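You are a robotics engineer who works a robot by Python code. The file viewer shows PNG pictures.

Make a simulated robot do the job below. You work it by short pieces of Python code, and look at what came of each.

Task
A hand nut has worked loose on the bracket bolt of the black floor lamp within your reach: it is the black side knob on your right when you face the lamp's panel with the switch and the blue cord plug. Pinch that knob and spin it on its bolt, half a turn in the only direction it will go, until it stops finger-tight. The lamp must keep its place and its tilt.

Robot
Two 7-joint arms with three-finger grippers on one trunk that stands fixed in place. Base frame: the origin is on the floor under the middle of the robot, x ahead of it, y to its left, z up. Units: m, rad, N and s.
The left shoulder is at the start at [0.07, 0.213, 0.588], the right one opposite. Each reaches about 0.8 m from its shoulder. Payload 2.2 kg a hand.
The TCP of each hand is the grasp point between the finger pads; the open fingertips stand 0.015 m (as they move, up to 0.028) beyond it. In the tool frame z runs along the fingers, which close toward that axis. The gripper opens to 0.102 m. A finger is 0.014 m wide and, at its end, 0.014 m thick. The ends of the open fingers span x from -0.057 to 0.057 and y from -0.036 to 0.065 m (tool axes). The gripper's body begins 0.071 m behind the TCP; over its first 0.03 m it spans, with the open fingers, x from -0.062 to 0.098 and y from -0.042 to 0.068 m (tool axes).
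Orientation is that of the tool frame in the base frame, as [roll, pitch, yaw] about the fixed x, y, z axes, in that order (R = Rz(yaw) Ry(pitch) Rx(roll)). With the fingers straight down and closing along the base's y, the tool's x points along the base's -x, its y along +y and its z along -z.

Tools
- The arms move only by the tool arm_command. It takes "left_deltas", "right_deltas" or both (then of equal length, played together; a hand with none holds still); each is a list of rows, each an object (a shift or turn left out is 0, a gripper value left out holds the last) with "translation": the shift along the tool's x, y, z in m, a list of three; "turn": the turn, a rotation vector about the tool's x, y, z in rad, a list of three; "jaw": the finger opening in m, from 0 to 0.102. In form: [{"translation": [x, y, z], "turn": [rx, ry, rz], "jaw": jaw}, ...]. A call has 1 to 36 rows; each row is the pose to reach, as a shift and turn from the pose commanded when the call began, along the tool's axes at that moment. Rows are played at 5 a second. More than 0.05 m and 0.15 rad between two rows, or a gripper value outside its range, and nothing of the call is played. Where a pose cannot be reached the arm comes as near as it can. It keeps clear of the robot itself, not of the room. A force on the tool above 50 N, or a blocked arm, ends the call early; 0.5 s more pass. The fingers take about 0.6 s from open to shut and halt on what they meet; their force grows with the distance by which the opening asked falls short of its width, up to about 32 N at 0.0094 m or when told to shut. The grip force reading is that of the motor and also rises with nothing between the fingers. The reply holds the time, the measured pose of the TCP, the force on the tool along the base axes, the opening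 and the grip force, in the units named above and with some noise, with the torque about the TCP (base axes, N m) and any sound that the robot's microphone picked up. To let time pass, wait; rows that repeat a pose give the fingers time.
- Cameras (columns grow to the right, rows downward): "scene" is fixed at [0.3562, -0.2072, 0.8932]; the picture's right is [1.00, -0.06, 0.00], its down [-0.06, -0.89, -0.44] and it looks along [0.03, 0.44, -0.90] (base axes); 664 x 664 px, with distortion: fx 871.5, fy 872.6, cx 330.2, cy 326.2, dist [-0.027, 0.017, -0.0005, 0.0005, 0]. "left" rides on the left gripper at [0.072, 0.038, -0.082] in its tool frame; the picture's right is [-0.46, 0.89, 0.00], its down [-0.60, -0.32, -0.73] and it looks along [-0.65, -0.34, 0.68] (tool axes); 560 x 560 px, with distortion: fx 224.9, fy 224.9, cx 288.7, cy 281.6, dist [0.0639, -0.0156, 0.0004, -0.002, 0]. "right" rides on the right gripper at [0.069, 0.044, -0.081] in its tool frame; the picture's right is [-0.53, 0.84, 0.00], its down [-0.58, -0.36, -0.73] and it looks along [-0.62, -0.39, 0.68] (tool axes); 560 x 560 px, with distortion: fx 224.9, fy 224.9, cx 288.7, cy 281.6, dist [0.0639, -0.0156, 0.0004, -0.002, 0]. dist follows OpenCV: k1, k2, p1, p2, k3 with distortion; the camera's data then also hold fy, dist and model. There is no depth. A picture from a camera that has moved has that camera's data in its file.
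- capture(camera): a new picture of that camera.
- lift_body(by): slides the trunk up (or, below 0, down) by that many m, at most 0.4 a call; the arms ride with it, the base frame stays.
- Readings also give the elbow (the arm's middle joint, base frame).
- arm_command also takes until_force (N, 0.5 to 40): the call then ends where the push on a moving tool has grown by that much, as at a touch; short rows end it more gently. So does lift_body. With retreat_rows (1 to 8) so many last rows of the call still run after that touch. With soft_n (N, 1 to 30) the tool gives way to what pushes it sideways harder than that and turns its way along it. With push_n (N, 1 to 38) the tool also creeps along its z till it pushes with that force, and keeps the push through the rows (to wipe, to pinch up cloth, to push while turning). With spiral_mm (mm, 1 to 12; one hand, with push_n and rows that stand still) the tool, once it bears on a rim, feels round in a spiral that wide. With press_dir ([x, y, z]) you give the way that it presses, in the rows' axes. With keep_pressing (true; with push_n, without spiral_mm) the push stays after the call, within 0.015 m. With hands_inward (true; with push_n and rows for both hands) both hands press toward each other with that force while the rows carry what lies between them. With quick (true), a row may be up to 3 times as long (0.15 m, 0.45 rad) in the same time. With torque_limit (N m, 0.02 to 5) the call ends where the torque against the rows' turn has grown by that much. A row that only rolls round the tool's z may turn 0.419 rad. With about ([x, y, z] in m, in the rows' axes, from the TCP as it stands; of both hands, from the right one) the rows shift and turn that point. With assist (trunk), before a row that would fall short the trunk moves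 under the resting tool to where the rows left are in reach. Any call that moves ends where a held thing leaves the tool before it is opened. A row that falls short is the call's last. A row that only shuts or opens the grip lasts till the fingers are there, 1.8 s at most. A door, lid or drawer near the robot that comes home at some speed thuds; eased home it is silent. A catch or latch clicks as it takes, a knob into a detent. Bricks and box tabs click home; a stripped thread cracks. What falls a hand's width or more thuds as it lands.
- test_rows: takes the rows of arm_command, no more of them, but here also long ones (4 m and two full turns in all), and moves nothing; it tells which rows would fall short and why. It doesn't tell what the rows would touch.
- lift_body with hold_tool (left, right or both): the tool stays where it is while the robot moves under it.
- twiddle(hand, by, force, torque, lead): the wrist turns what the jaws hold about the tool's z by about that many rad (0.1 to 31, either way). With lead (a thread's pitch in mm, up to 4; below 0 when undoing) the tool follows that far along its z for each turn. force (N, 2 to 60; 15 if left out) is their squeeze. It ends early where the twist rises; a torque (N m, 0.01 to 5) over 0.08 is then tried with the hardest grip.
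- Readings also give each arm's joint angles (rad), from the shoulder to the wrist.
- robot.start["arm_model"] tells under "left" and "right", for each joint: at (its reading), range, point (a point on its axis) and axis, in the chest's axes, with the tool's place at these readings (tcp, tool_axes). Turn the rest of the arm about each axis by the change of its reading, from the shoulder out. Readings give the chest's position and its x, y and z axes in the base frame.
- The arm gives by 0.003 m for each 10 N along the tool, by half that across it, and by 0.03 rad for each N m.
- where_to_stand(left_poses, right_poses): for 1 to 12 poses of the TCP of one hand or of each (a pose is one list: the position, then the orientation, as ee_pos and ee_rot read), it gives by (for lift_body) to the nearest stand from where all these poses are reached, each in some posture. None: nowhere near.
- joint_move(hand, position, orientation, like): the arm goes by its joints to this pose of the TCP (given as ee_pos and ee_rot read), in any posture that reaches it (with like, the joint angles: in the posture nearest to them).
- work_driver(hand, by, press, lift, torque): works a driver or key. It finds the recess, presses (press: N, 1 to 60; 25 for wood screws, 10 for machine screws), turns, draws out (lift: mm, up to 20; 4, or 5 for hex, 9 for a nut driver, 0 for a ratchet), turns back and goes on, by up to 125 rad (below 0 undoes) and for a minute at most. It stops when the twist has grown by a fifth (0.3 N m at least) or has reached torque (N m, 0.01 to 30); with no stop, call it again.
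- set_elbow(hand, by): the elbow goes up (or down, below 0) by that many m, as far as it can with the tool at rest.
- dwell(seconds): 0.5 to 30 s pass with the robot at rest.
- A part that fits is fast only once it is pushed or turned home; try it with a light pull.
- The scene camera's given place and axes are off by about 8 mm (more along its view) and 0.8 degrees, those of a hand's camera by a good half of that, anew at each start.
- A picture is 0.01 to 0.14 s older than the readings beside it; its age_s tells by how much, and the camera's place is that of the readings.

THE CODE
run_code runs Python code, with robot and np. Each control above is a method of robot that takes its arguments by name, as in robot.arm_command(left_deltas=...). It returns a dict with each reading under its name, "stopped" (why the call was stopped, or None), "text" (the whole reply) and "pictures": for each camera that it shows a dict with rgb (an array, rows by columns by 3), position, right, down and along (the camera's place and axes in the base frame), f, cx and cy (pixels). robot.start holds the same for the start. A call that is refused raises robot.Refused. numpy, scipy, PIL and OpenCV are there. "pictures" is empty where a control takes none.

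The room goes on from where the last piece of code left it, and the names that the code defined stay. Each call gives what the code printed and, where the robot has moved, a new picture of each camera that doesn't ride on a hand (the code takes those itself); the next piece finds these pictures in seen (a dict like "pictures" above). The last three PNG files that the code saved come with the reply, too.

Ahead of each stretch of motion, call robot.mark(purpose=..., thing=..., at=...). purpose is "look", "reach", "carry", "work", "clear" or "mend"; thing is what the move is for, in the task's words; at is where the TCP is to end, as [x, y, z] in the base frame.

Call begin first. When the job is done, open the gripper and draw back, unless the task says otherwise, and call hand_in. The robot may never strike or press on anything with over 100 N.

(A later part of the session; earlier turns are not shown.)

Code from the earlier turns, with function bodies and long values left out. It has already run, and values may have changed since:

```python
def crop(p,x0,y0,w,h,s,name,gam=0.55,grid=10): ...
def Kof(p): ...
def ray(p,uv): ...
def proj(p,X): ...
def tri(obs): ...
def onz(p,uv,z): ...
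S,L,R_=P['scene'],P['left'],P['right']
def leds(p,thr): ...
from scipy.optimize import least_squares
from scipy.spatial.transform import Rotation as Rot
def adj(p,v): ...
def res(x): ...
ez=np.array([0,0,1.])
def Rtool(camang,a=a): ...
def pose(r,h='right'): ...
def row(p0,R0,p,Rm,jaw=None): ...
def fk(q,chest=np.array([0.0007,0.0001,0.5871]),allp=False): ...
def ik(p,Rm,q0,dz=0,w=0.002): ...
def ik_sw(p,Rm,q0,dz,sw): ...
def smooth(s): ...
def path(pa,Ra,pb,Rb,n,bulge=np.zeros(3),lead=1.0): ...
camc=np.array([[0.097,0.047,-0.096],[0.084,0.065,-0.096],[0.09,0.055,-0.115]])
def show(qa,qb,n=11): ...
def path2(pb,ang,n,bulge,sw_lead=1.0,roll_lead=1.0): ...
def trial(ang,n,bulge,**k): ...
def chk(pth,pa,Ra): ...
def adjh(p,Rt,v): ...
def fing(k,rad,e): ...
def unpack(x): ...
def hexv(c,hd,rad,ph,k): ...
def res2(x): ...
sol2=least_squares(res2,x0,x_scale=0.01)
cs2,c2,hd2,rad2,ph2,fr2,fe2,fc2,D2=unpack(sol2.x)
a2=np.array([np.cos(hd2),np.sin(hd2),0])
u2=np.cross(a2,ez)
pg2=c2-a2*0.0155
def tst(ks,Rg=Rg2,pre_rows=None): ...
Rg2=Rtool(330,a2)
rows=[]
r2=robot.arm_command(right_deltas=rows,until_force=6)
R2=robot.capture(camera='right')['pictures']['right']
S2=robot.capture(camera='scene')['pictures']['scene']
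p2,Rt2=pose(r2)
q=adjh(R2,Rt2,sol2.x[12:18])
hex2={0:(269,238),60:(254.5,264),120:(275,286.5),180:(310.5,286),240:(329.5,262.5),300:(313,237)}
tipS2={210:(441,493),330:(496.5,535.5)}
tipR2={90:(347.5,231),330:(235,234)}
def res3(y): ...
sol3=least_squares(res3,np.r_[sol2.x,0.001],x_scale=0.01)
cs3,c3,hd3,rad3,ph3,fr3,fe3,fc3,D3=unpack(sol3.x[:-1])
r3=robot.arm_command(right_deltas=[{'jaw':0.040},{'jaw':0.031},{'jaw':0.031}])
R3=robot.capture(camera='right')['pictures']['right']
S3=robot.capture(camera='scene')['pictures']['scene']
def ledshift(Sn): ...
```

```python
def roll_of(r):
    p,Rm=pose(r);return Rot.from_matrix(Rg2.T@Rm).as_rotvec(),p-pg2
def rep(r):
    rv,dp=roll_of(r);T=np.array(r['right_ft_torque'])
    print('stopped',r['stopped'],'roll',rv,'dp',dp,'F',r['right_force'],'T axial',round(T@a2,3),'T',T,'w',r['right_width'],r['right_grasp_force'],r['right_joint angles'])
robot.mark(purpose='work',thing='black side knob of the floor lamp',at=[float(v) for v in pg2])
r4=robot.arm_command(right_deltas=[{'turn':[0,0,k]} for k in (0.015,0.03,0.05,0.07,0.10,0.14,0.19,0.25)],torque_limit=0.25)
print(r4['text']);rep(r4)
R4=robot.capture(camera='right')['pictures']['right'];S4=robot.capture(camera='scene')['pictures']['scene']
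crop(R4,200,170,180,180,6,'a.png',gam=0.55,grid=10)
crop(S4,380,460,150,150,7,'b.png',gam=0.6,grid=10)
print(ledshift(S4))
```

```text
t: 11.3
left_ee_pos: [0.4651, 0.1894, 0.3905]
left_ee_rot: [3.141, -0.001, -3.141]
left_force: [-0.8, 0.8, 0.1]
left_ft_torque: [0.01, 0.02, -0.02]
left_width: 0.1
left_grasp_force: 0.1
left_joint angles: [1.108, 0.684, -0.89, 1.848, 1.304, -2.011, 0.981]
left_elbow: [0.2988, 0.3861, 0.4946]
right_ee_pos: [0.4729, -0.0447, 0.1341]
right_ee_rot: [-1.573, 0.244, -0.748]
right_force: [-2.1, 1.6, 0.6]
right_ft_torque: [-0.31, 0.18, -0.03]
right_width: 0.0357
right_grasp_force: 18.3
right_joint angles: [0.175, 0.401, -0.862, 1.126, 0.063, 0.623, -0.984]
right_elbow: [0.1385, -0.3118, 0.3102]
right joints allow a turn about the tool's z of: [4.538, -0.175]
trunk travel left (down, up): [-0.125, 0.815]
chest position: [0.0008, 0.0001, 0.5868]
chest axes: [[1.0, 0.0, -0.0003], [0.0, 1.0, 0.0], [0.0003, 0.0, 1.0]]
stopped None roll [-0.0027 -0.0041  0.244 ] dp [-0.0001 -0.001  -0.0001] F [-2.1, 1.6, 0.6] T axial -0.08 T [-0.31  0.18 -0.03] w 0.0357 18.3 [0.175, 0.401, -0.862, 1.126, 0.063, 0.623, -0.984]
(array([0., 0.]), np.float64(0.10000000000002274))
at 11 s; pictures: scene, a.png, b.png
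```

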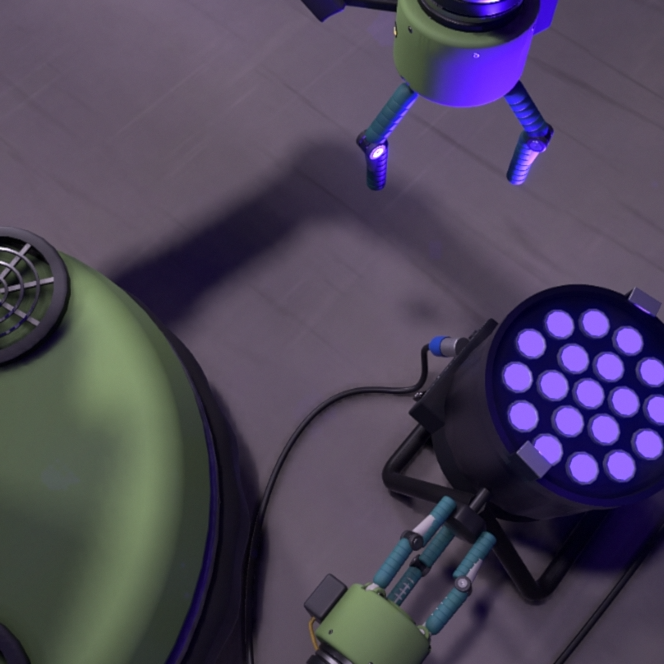

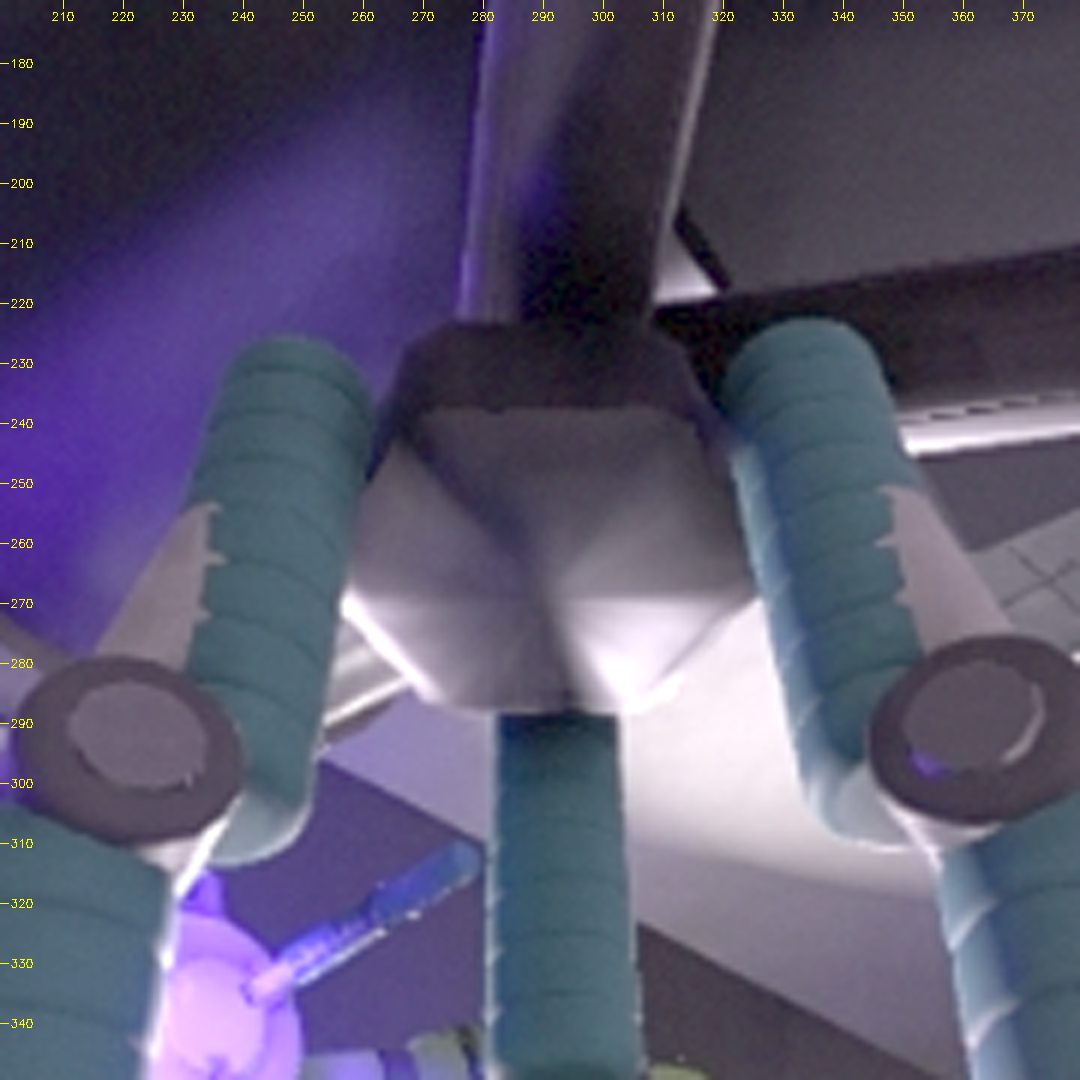

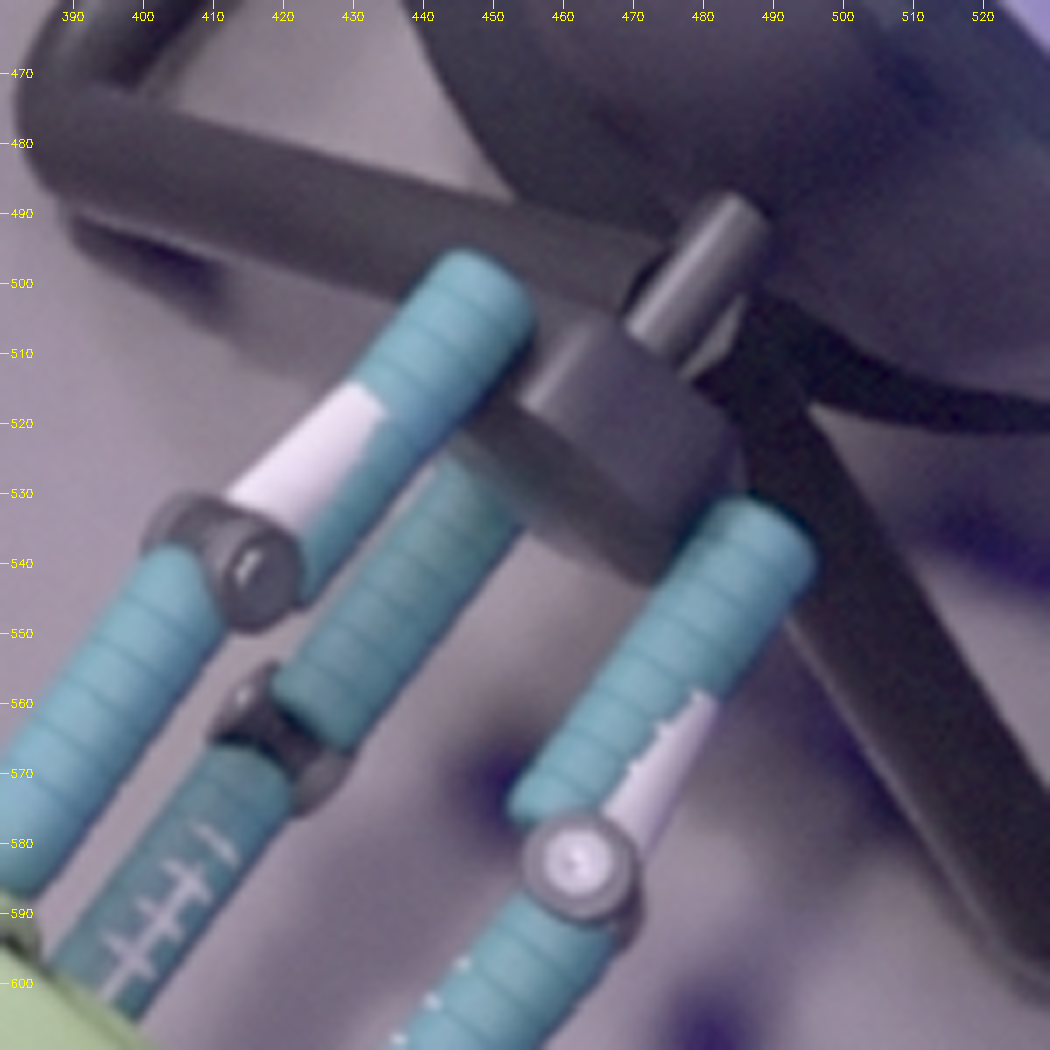

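```python
steps=[0.08,0.14,0.19]+[0.2]*9+[0.16,0.12,0.09,0.06,0.05]+[0.035]*11
ks=np.cumsum(steps);print(len(ks),ks+0.25)
rows=[{'turn':[0,0,float(k)]} for k in ks]
t=robot.test_rows(right_deltas=rows)['text'];print(t)
if 'every row' in t:
    robot.mark(purpose='work',thing='black side knob of the floor lamp',at=[float(v) for v in pg2])
    r5=robot.arm_command(right_deltas=rows,torque_limit=0.25)
    print(r5['text']);rep(r5)
    R5=robot.capture(camera='right')['pictures']['right'];S5=robot.capture(camera='scene')['pictures']['scene']
    crop(R5,200,170,180,180,6,'a.png',gam=0.55,grid=10)
    crop(S5,380,460,150,150,7,'b.png',gam=0.6,grid=10)
    print(ledshift(S5))
```

```text
28 [0.33  0.47  0.66  0.86  1.06  1.26  1.46  1.66  1.86  2.06  2.26  2.46  2.62  2.74  2.83  2.89  2.94  2.975 3.01  3.045 3.08  3.115 3.15  3.185
 3.22  3.255 3.29  3.325]
every row is in reach
t: 16.6
left_ee_pos: [0.4651, 0.1894, 0.3904]
left_ee_rot: [3.141, -0.001, -3.141]
left_force: [-0.7, -0.4, 0.2]
left_ft_torque: [0.0, -0.02, -0.02]
left_width: 0.1
left_grasp_force: 0.1
left_joint angles: [1.107, 0.684, -0.89, 1.848, 1.302, -2.009, 0.981]
left_elbow: [0.3013, 0.3863, 0.492]
right_ee_pos: [0.4715, -0.0443, 0.1351]
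right_ee_rot: [1.566, 0.008, 2.394]
right_force: [-1.5, 1.3, 1.0]
right_ft_torque: [0.13, 0.06, 0.01]
right_width: 0.0357
right_grasp_force: 18.6
right_joint angles: [0.442, 0.51, -1.426, 1.122, 0.812, 0.754, 1.501]
right_elbow: [0.1931, -0.3354, 0.3372]
right joints allow a turn about the tool's z of: [1.571, -3.142]
trunk travel left (down, up): [-0.125, 0.815]
chest position: [0.0008, 0.0001, 0.5874]
chest axes: [[1.0, 0.0, -0.0003], [0.0, 1.0, 0.0], [0.0003, 0.0, 1.0]]
stopped in row 25 (right hand): the torque grew by the amount asked; the commanded pose is now the measured one
stopped stopped in row 25 (right hand): the torque grew by the amount asked; the commanded pose is now the measured one roll [-0.0067 -0.0075  3.1336] dp [-0.0015 -0.0006  0.0009] F [-1.5, 1.3, 1.0] T axial 0.133 T [0.13 0.06 0.01] w 0.0357 18.6 [0.442, 0.51, -1.426, 1.122, 0.812, 0.754, 1.501]
(array([0., 0.]), np.float64(0.10000000000002274))
at 17 s; pictures: scene, a.png, b.png
```

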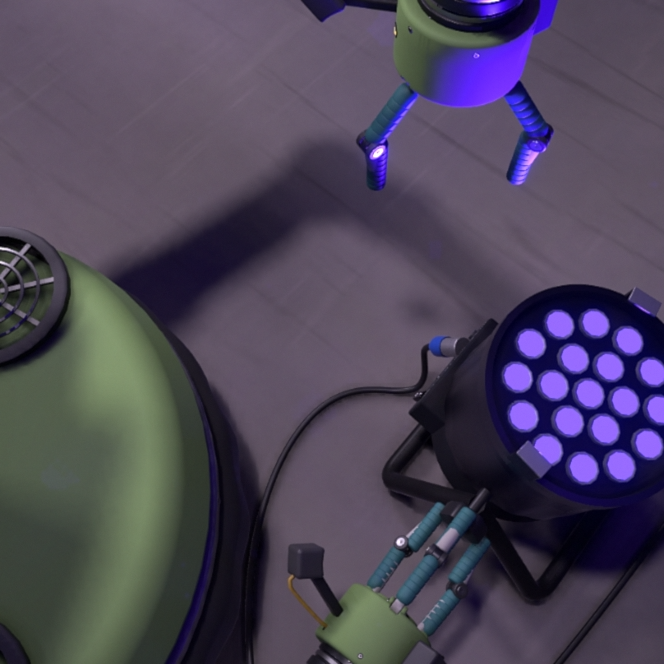

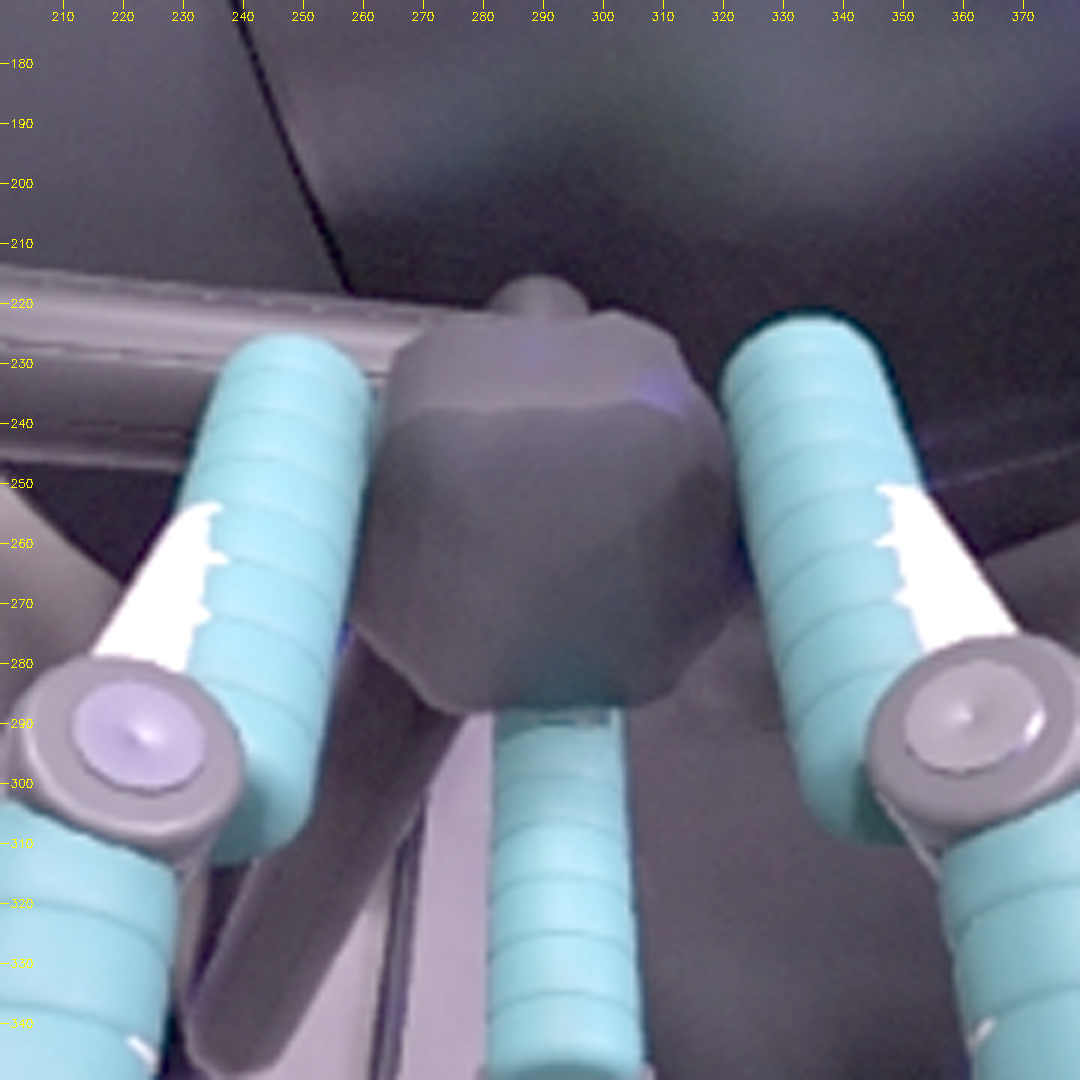

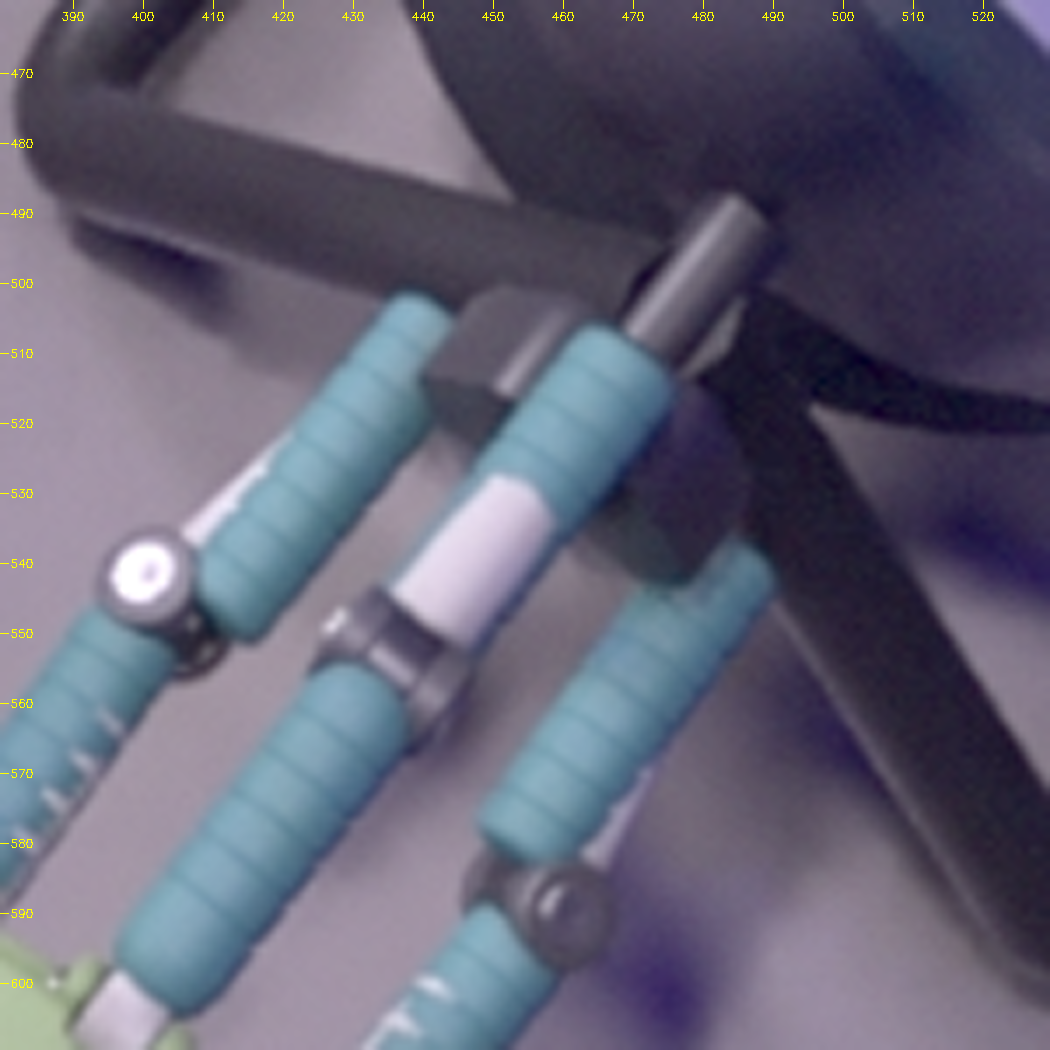

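```python
robot.mark(purpose='work',thing='black side knob of the floor lamp',at=[float(v) for v in pg2])
r6=robot.arm_command(right_deltas=[{'turn':[0,0,k]} for k in (0.02,0.04,0.055,0.065)])
print(r6['text']);rep(r6)
R6=robot.capture(camera='right')['pictures']['right'];S6=robot.capture(camera='scene')['pictures']['scene']
crop(R6,200,170,180,180,6,'a.png',gam=0.55,grid=10)
crop(S6,380,460,150,150,7,'b.png',gam=0.6,grid=10)
print(ledshift(S6))
```

```text
t: 17.6
left_ee_pos: [0.465, 0.1894, 0.3906]
left_ee_rot: [3.141, -0.001, -3.141]
left_force: [-0.1, 0.3, -0.2]
left_ft_torque: [0.0, 0.02, -0.02]
left_width: 0.1
left_grasp_force: 0.1
left_joint angles: [1.107, 0.684, -0.89, 1.848, 1.302, -2.009, 0.981]
left_elbow: [0.3013, 0.3863, 0.492]
right_ee_pos: [0.4715, -0.0443, 0.1352]
right_ee_rot: [1.569, -0.029, 2.398]
right_force: [-0.2, 1.2, 0.2]
right_ft_torque: [-0.36, -0.45, -0.03]
right_width: 0.0357
right_grasp_force: 18.6
right_joint angles: [0.445, 0.511, -1.429, 1.126, 0.819, 0.752, 1.534]
right_elbow: [0.1938, -0.334, 0.3389]
right joints allow a turn about the tool's z of: [1.571, -3.142]
trunk travel left (down, up): [-0.125, 0.815]
chest position: [0.0007, 0.0001, 0.5875]
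chest axes: [[1.0, 0.0, 0.0], [0.0, 1.0, -0.0001], [0.0, 0.0001, 1.0]]
stopped None roll [ 0.0129  0.0026 -3.1126] dp [-0.0015 -0.0006  0.001 ] F [-0.2, 1.2, 0.2] T axial -0.575 T [-0.36 -0.45 -0.03] w 0.0357 18.6 [0.445, 0.511, -1.429, 1.126, 0.819, 0.752, 1.534]
(array([0., 0.]), np.float64(0.10000000000002274))
at 18 s; pictures: scene, a.png, b.png
```

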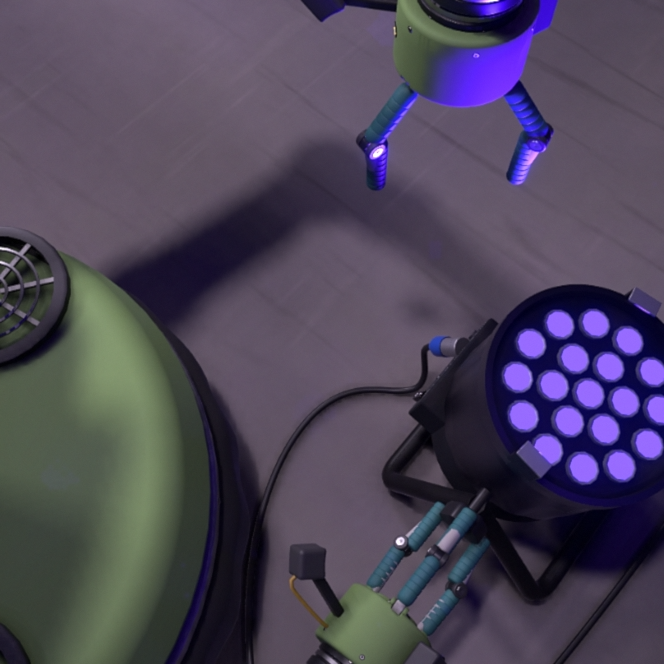

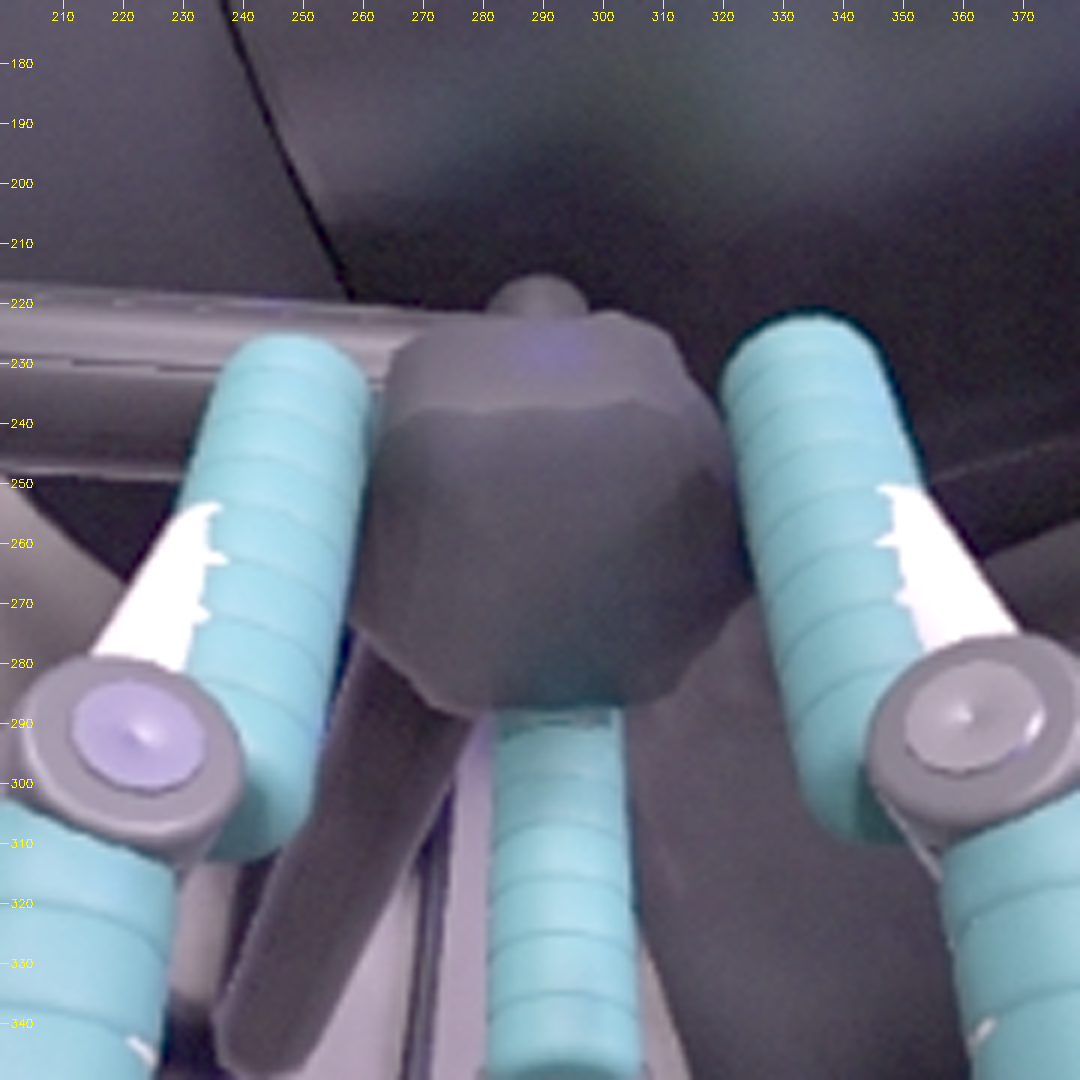

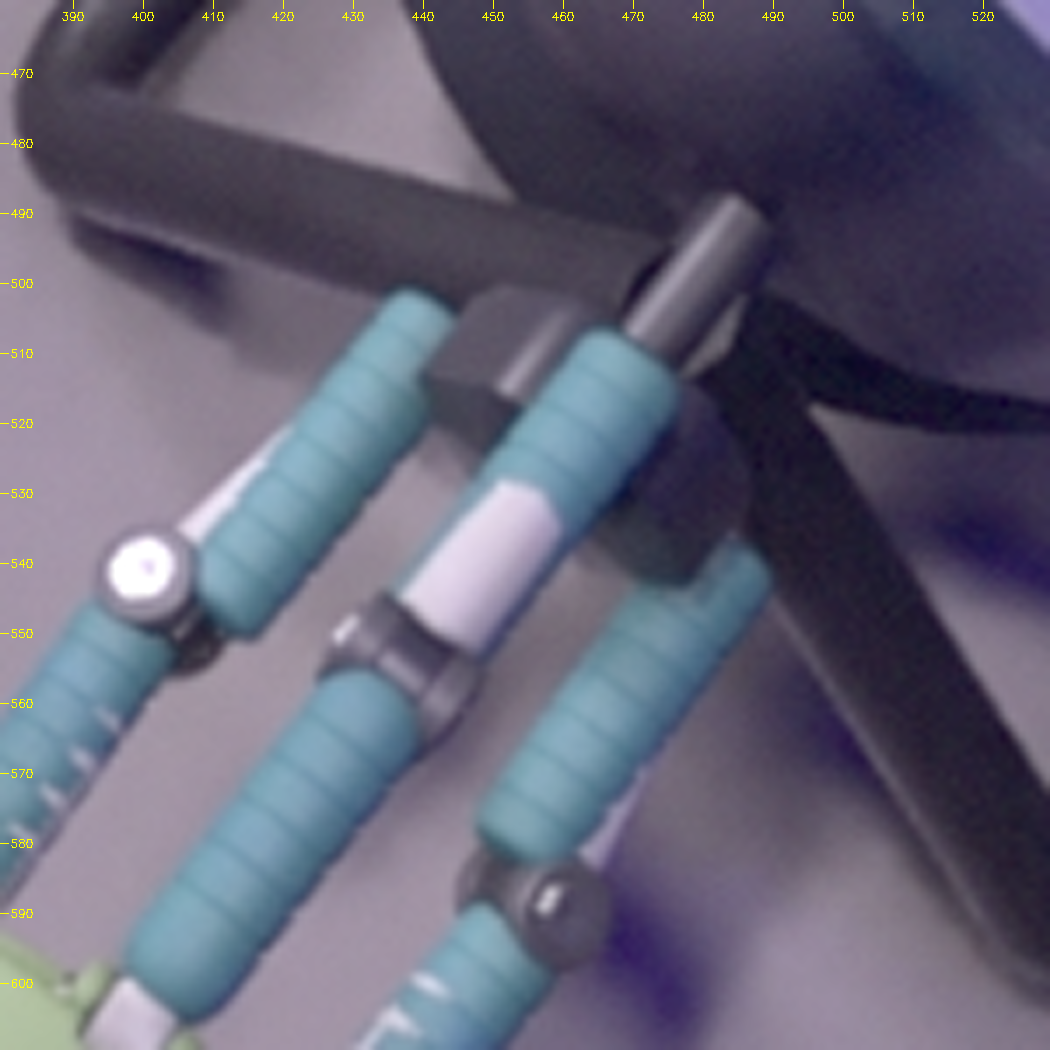

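```python
p5,Rt5=pose(r5)
cmd_p=p5.copy();cmd_R=Rt5@Rot.from_rotvec([0,0,0.065]).as_matrix()
way=[(0,0,0,0.054),(0.008,0,0,0.060),(0.022,0,0,0.066),(0.040,0.004,0.002,0.074),(0.058,0.016,0.008,0.084),(0.073,0.036,0.016,0.094),(0.084,0.060,0.024,0.10),(0.090,0.080,0.029,0.10),(0.092,0.090,0.03,0.10)]
rows=[row(cmd_p,cmd_R,cmd_p-a2*b+ez*z+u2*s,cmd_R,jaw=j) for b,z,s,j in way]
rows[0]={'jaw':0.054}
end=cmd_p-a2*0.092+ez*0.09+u2*0.03
for b,z,s,j in way:
    c=cmd_p-a2*b+ez*z+u2*s+camc@cmd_R.T;print(np.hypot(c[:,0],c[:,1]).min().round(3),end=' ')
t=robot.test_rows(right_deltas=rows)['text'];print(t)
if 'every row' in t:
    robot.mark(purpose='clear',thing='black side knob of the floor lamp',at=[float(v) for v in end])
    r7=robot.arm_command(right_deltas=rows)
    print(r7['text'])
    R7=robot.capture(camera='right')['pictures']['right'];S7=robot.capture(camera='scene')['pictures']['scene']
    L7=robot.capture(camera='left')['pictures']['left']
    crop(S7,410,460,120,120,9,'a.png')
    crop(R7,0,0,560,560,2,'b.png',gam=0.6,grid=40)
    crop(L7,160,110,190,190,6,'c.png')
    print(ledshift(S7))
```

```text
0.337 0.333 0.326 0.32 0.318 0.32 0.324 0.327 0.327 every row is in reach
t: 20.1
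left_ee_pos: [0.465, 0.1894, 0.3906]
left_ee_rot: [3.141, -0.001, -3.141]
left_force: [0.5, 0.9, -0.6]
left_ft_torque: [-0.01, 0.02, -0.01]
left_width: 0.1
left_grasp_force: 0.1
left_joint angles: [1.107, 0.684, -0.89, 1.848, 1.302, -2.009, 0.981]
left_elbow: [0.3013, 0.3863, 0.492]
right_ee_pos: [0.4303, -0.1324, 0.2256]
right_ee_rot: [1.572, -0.054, 2.391]
right_force: [-0.5, 0.2, -0.4]
right_ft_torque: [-0.02, 0.0, 0.01]
right_width: 0.0983
right_grasp_force: 0.0
right_joint angles: [0.358, 0.97, -1.328, 1.693, 0.904, 0.646, 1.473]
right_elbow: [0.1435, -0.4486, 0.4125]
right joints allow a turn about the tool's z of: [1.571, -5.76]
trunk travel left (down, up): [-0.125, 0.815]
chest position: [0.0007, 0.0001, 0.5875]
chest axes: [[1.0, 0.0, 0.0], [0.0, 1.0, 0.0], [0.0, 0.0, 1.0]]
(array([0., 0.]), np.float64(0.10000000000002274))
at 20 s; pictures: scene, a.png, b.png, c.png
```

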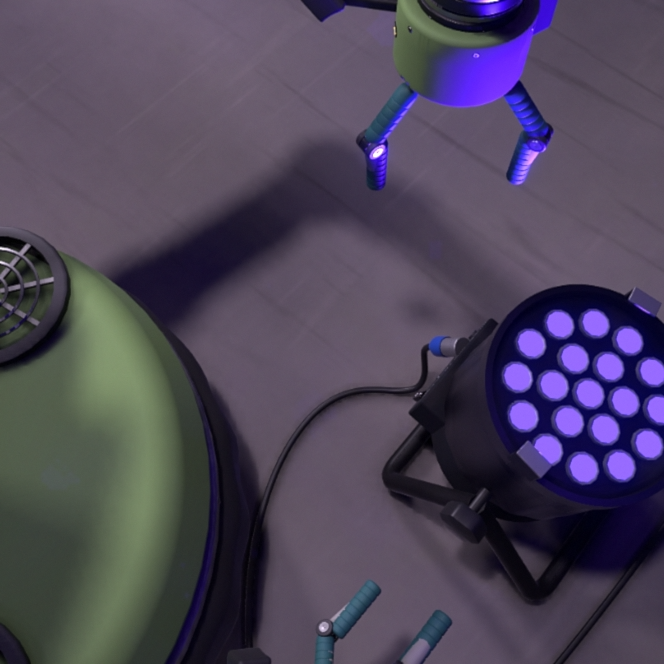

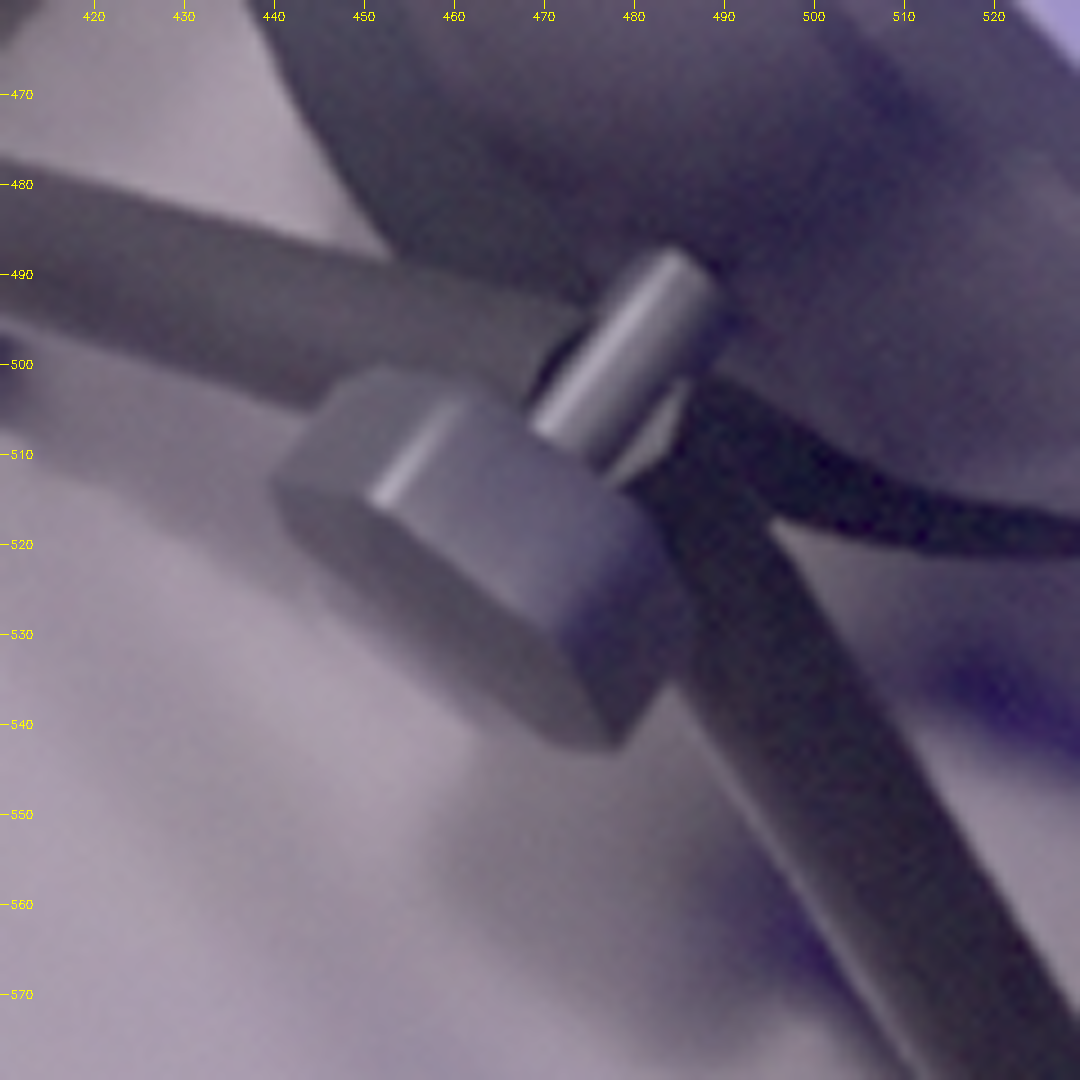

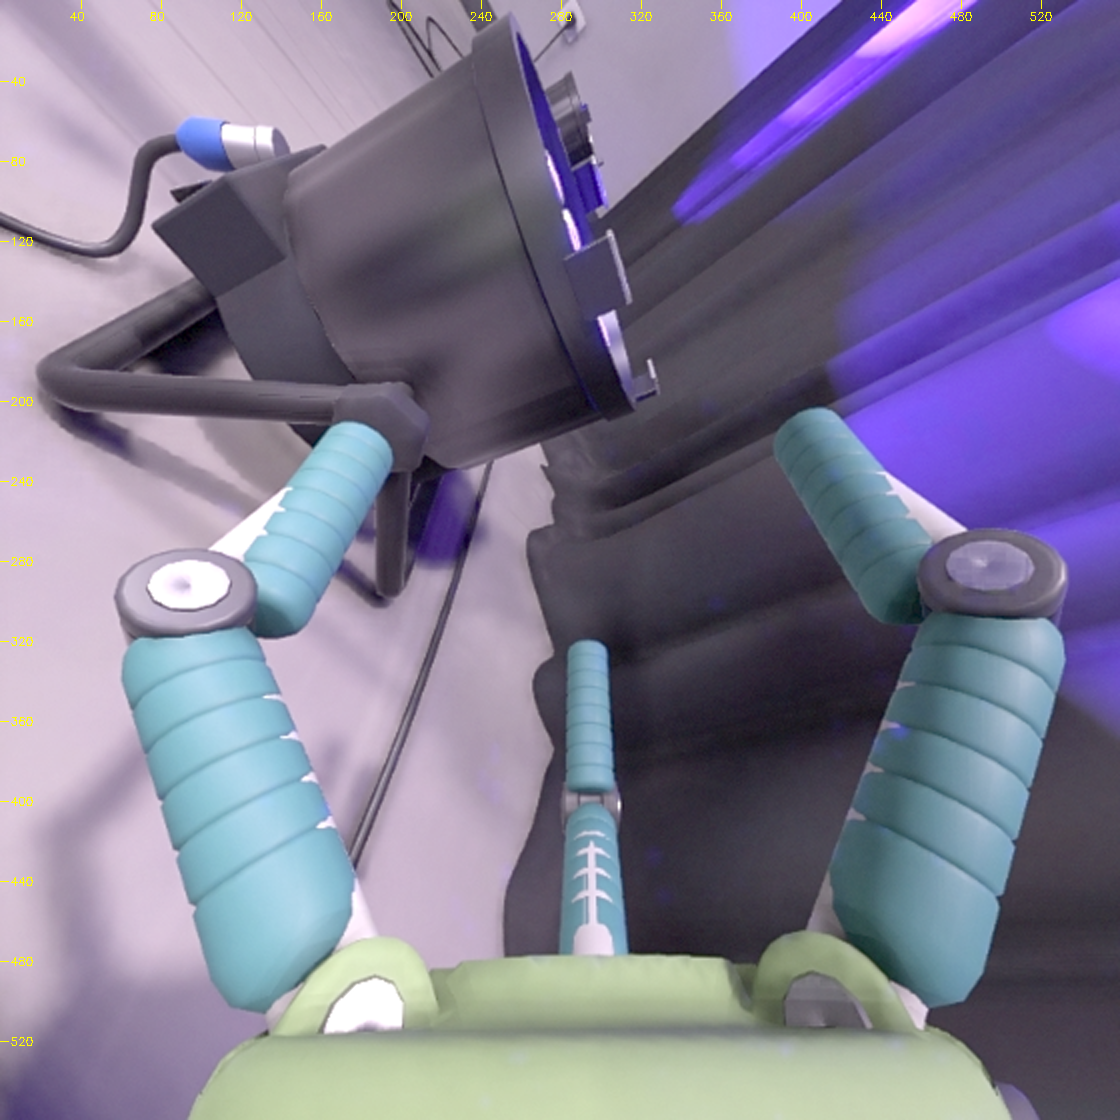

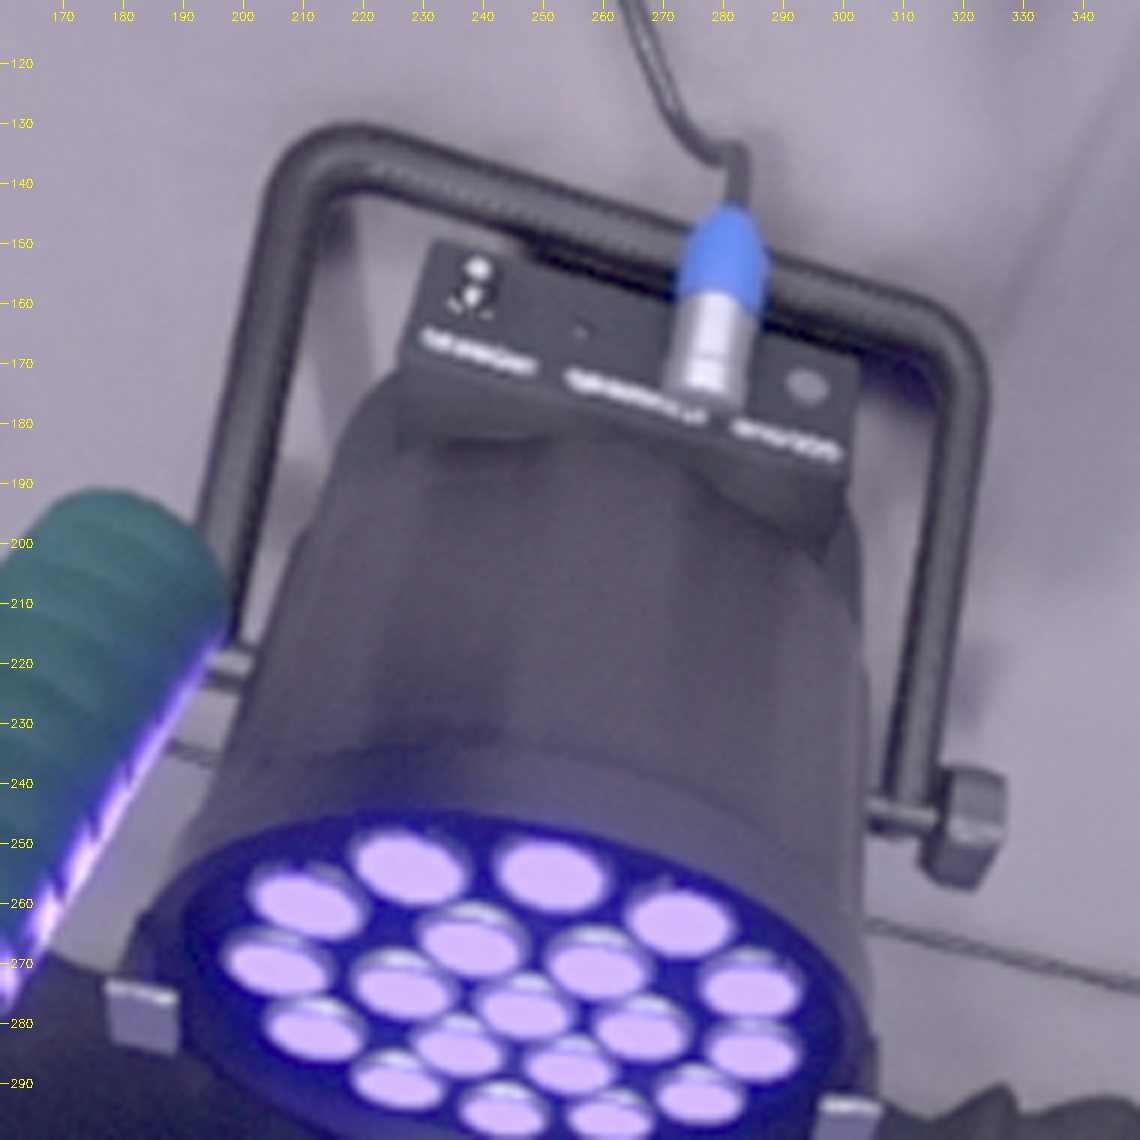

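Request:
hand_in()

```text
Handed in.
```

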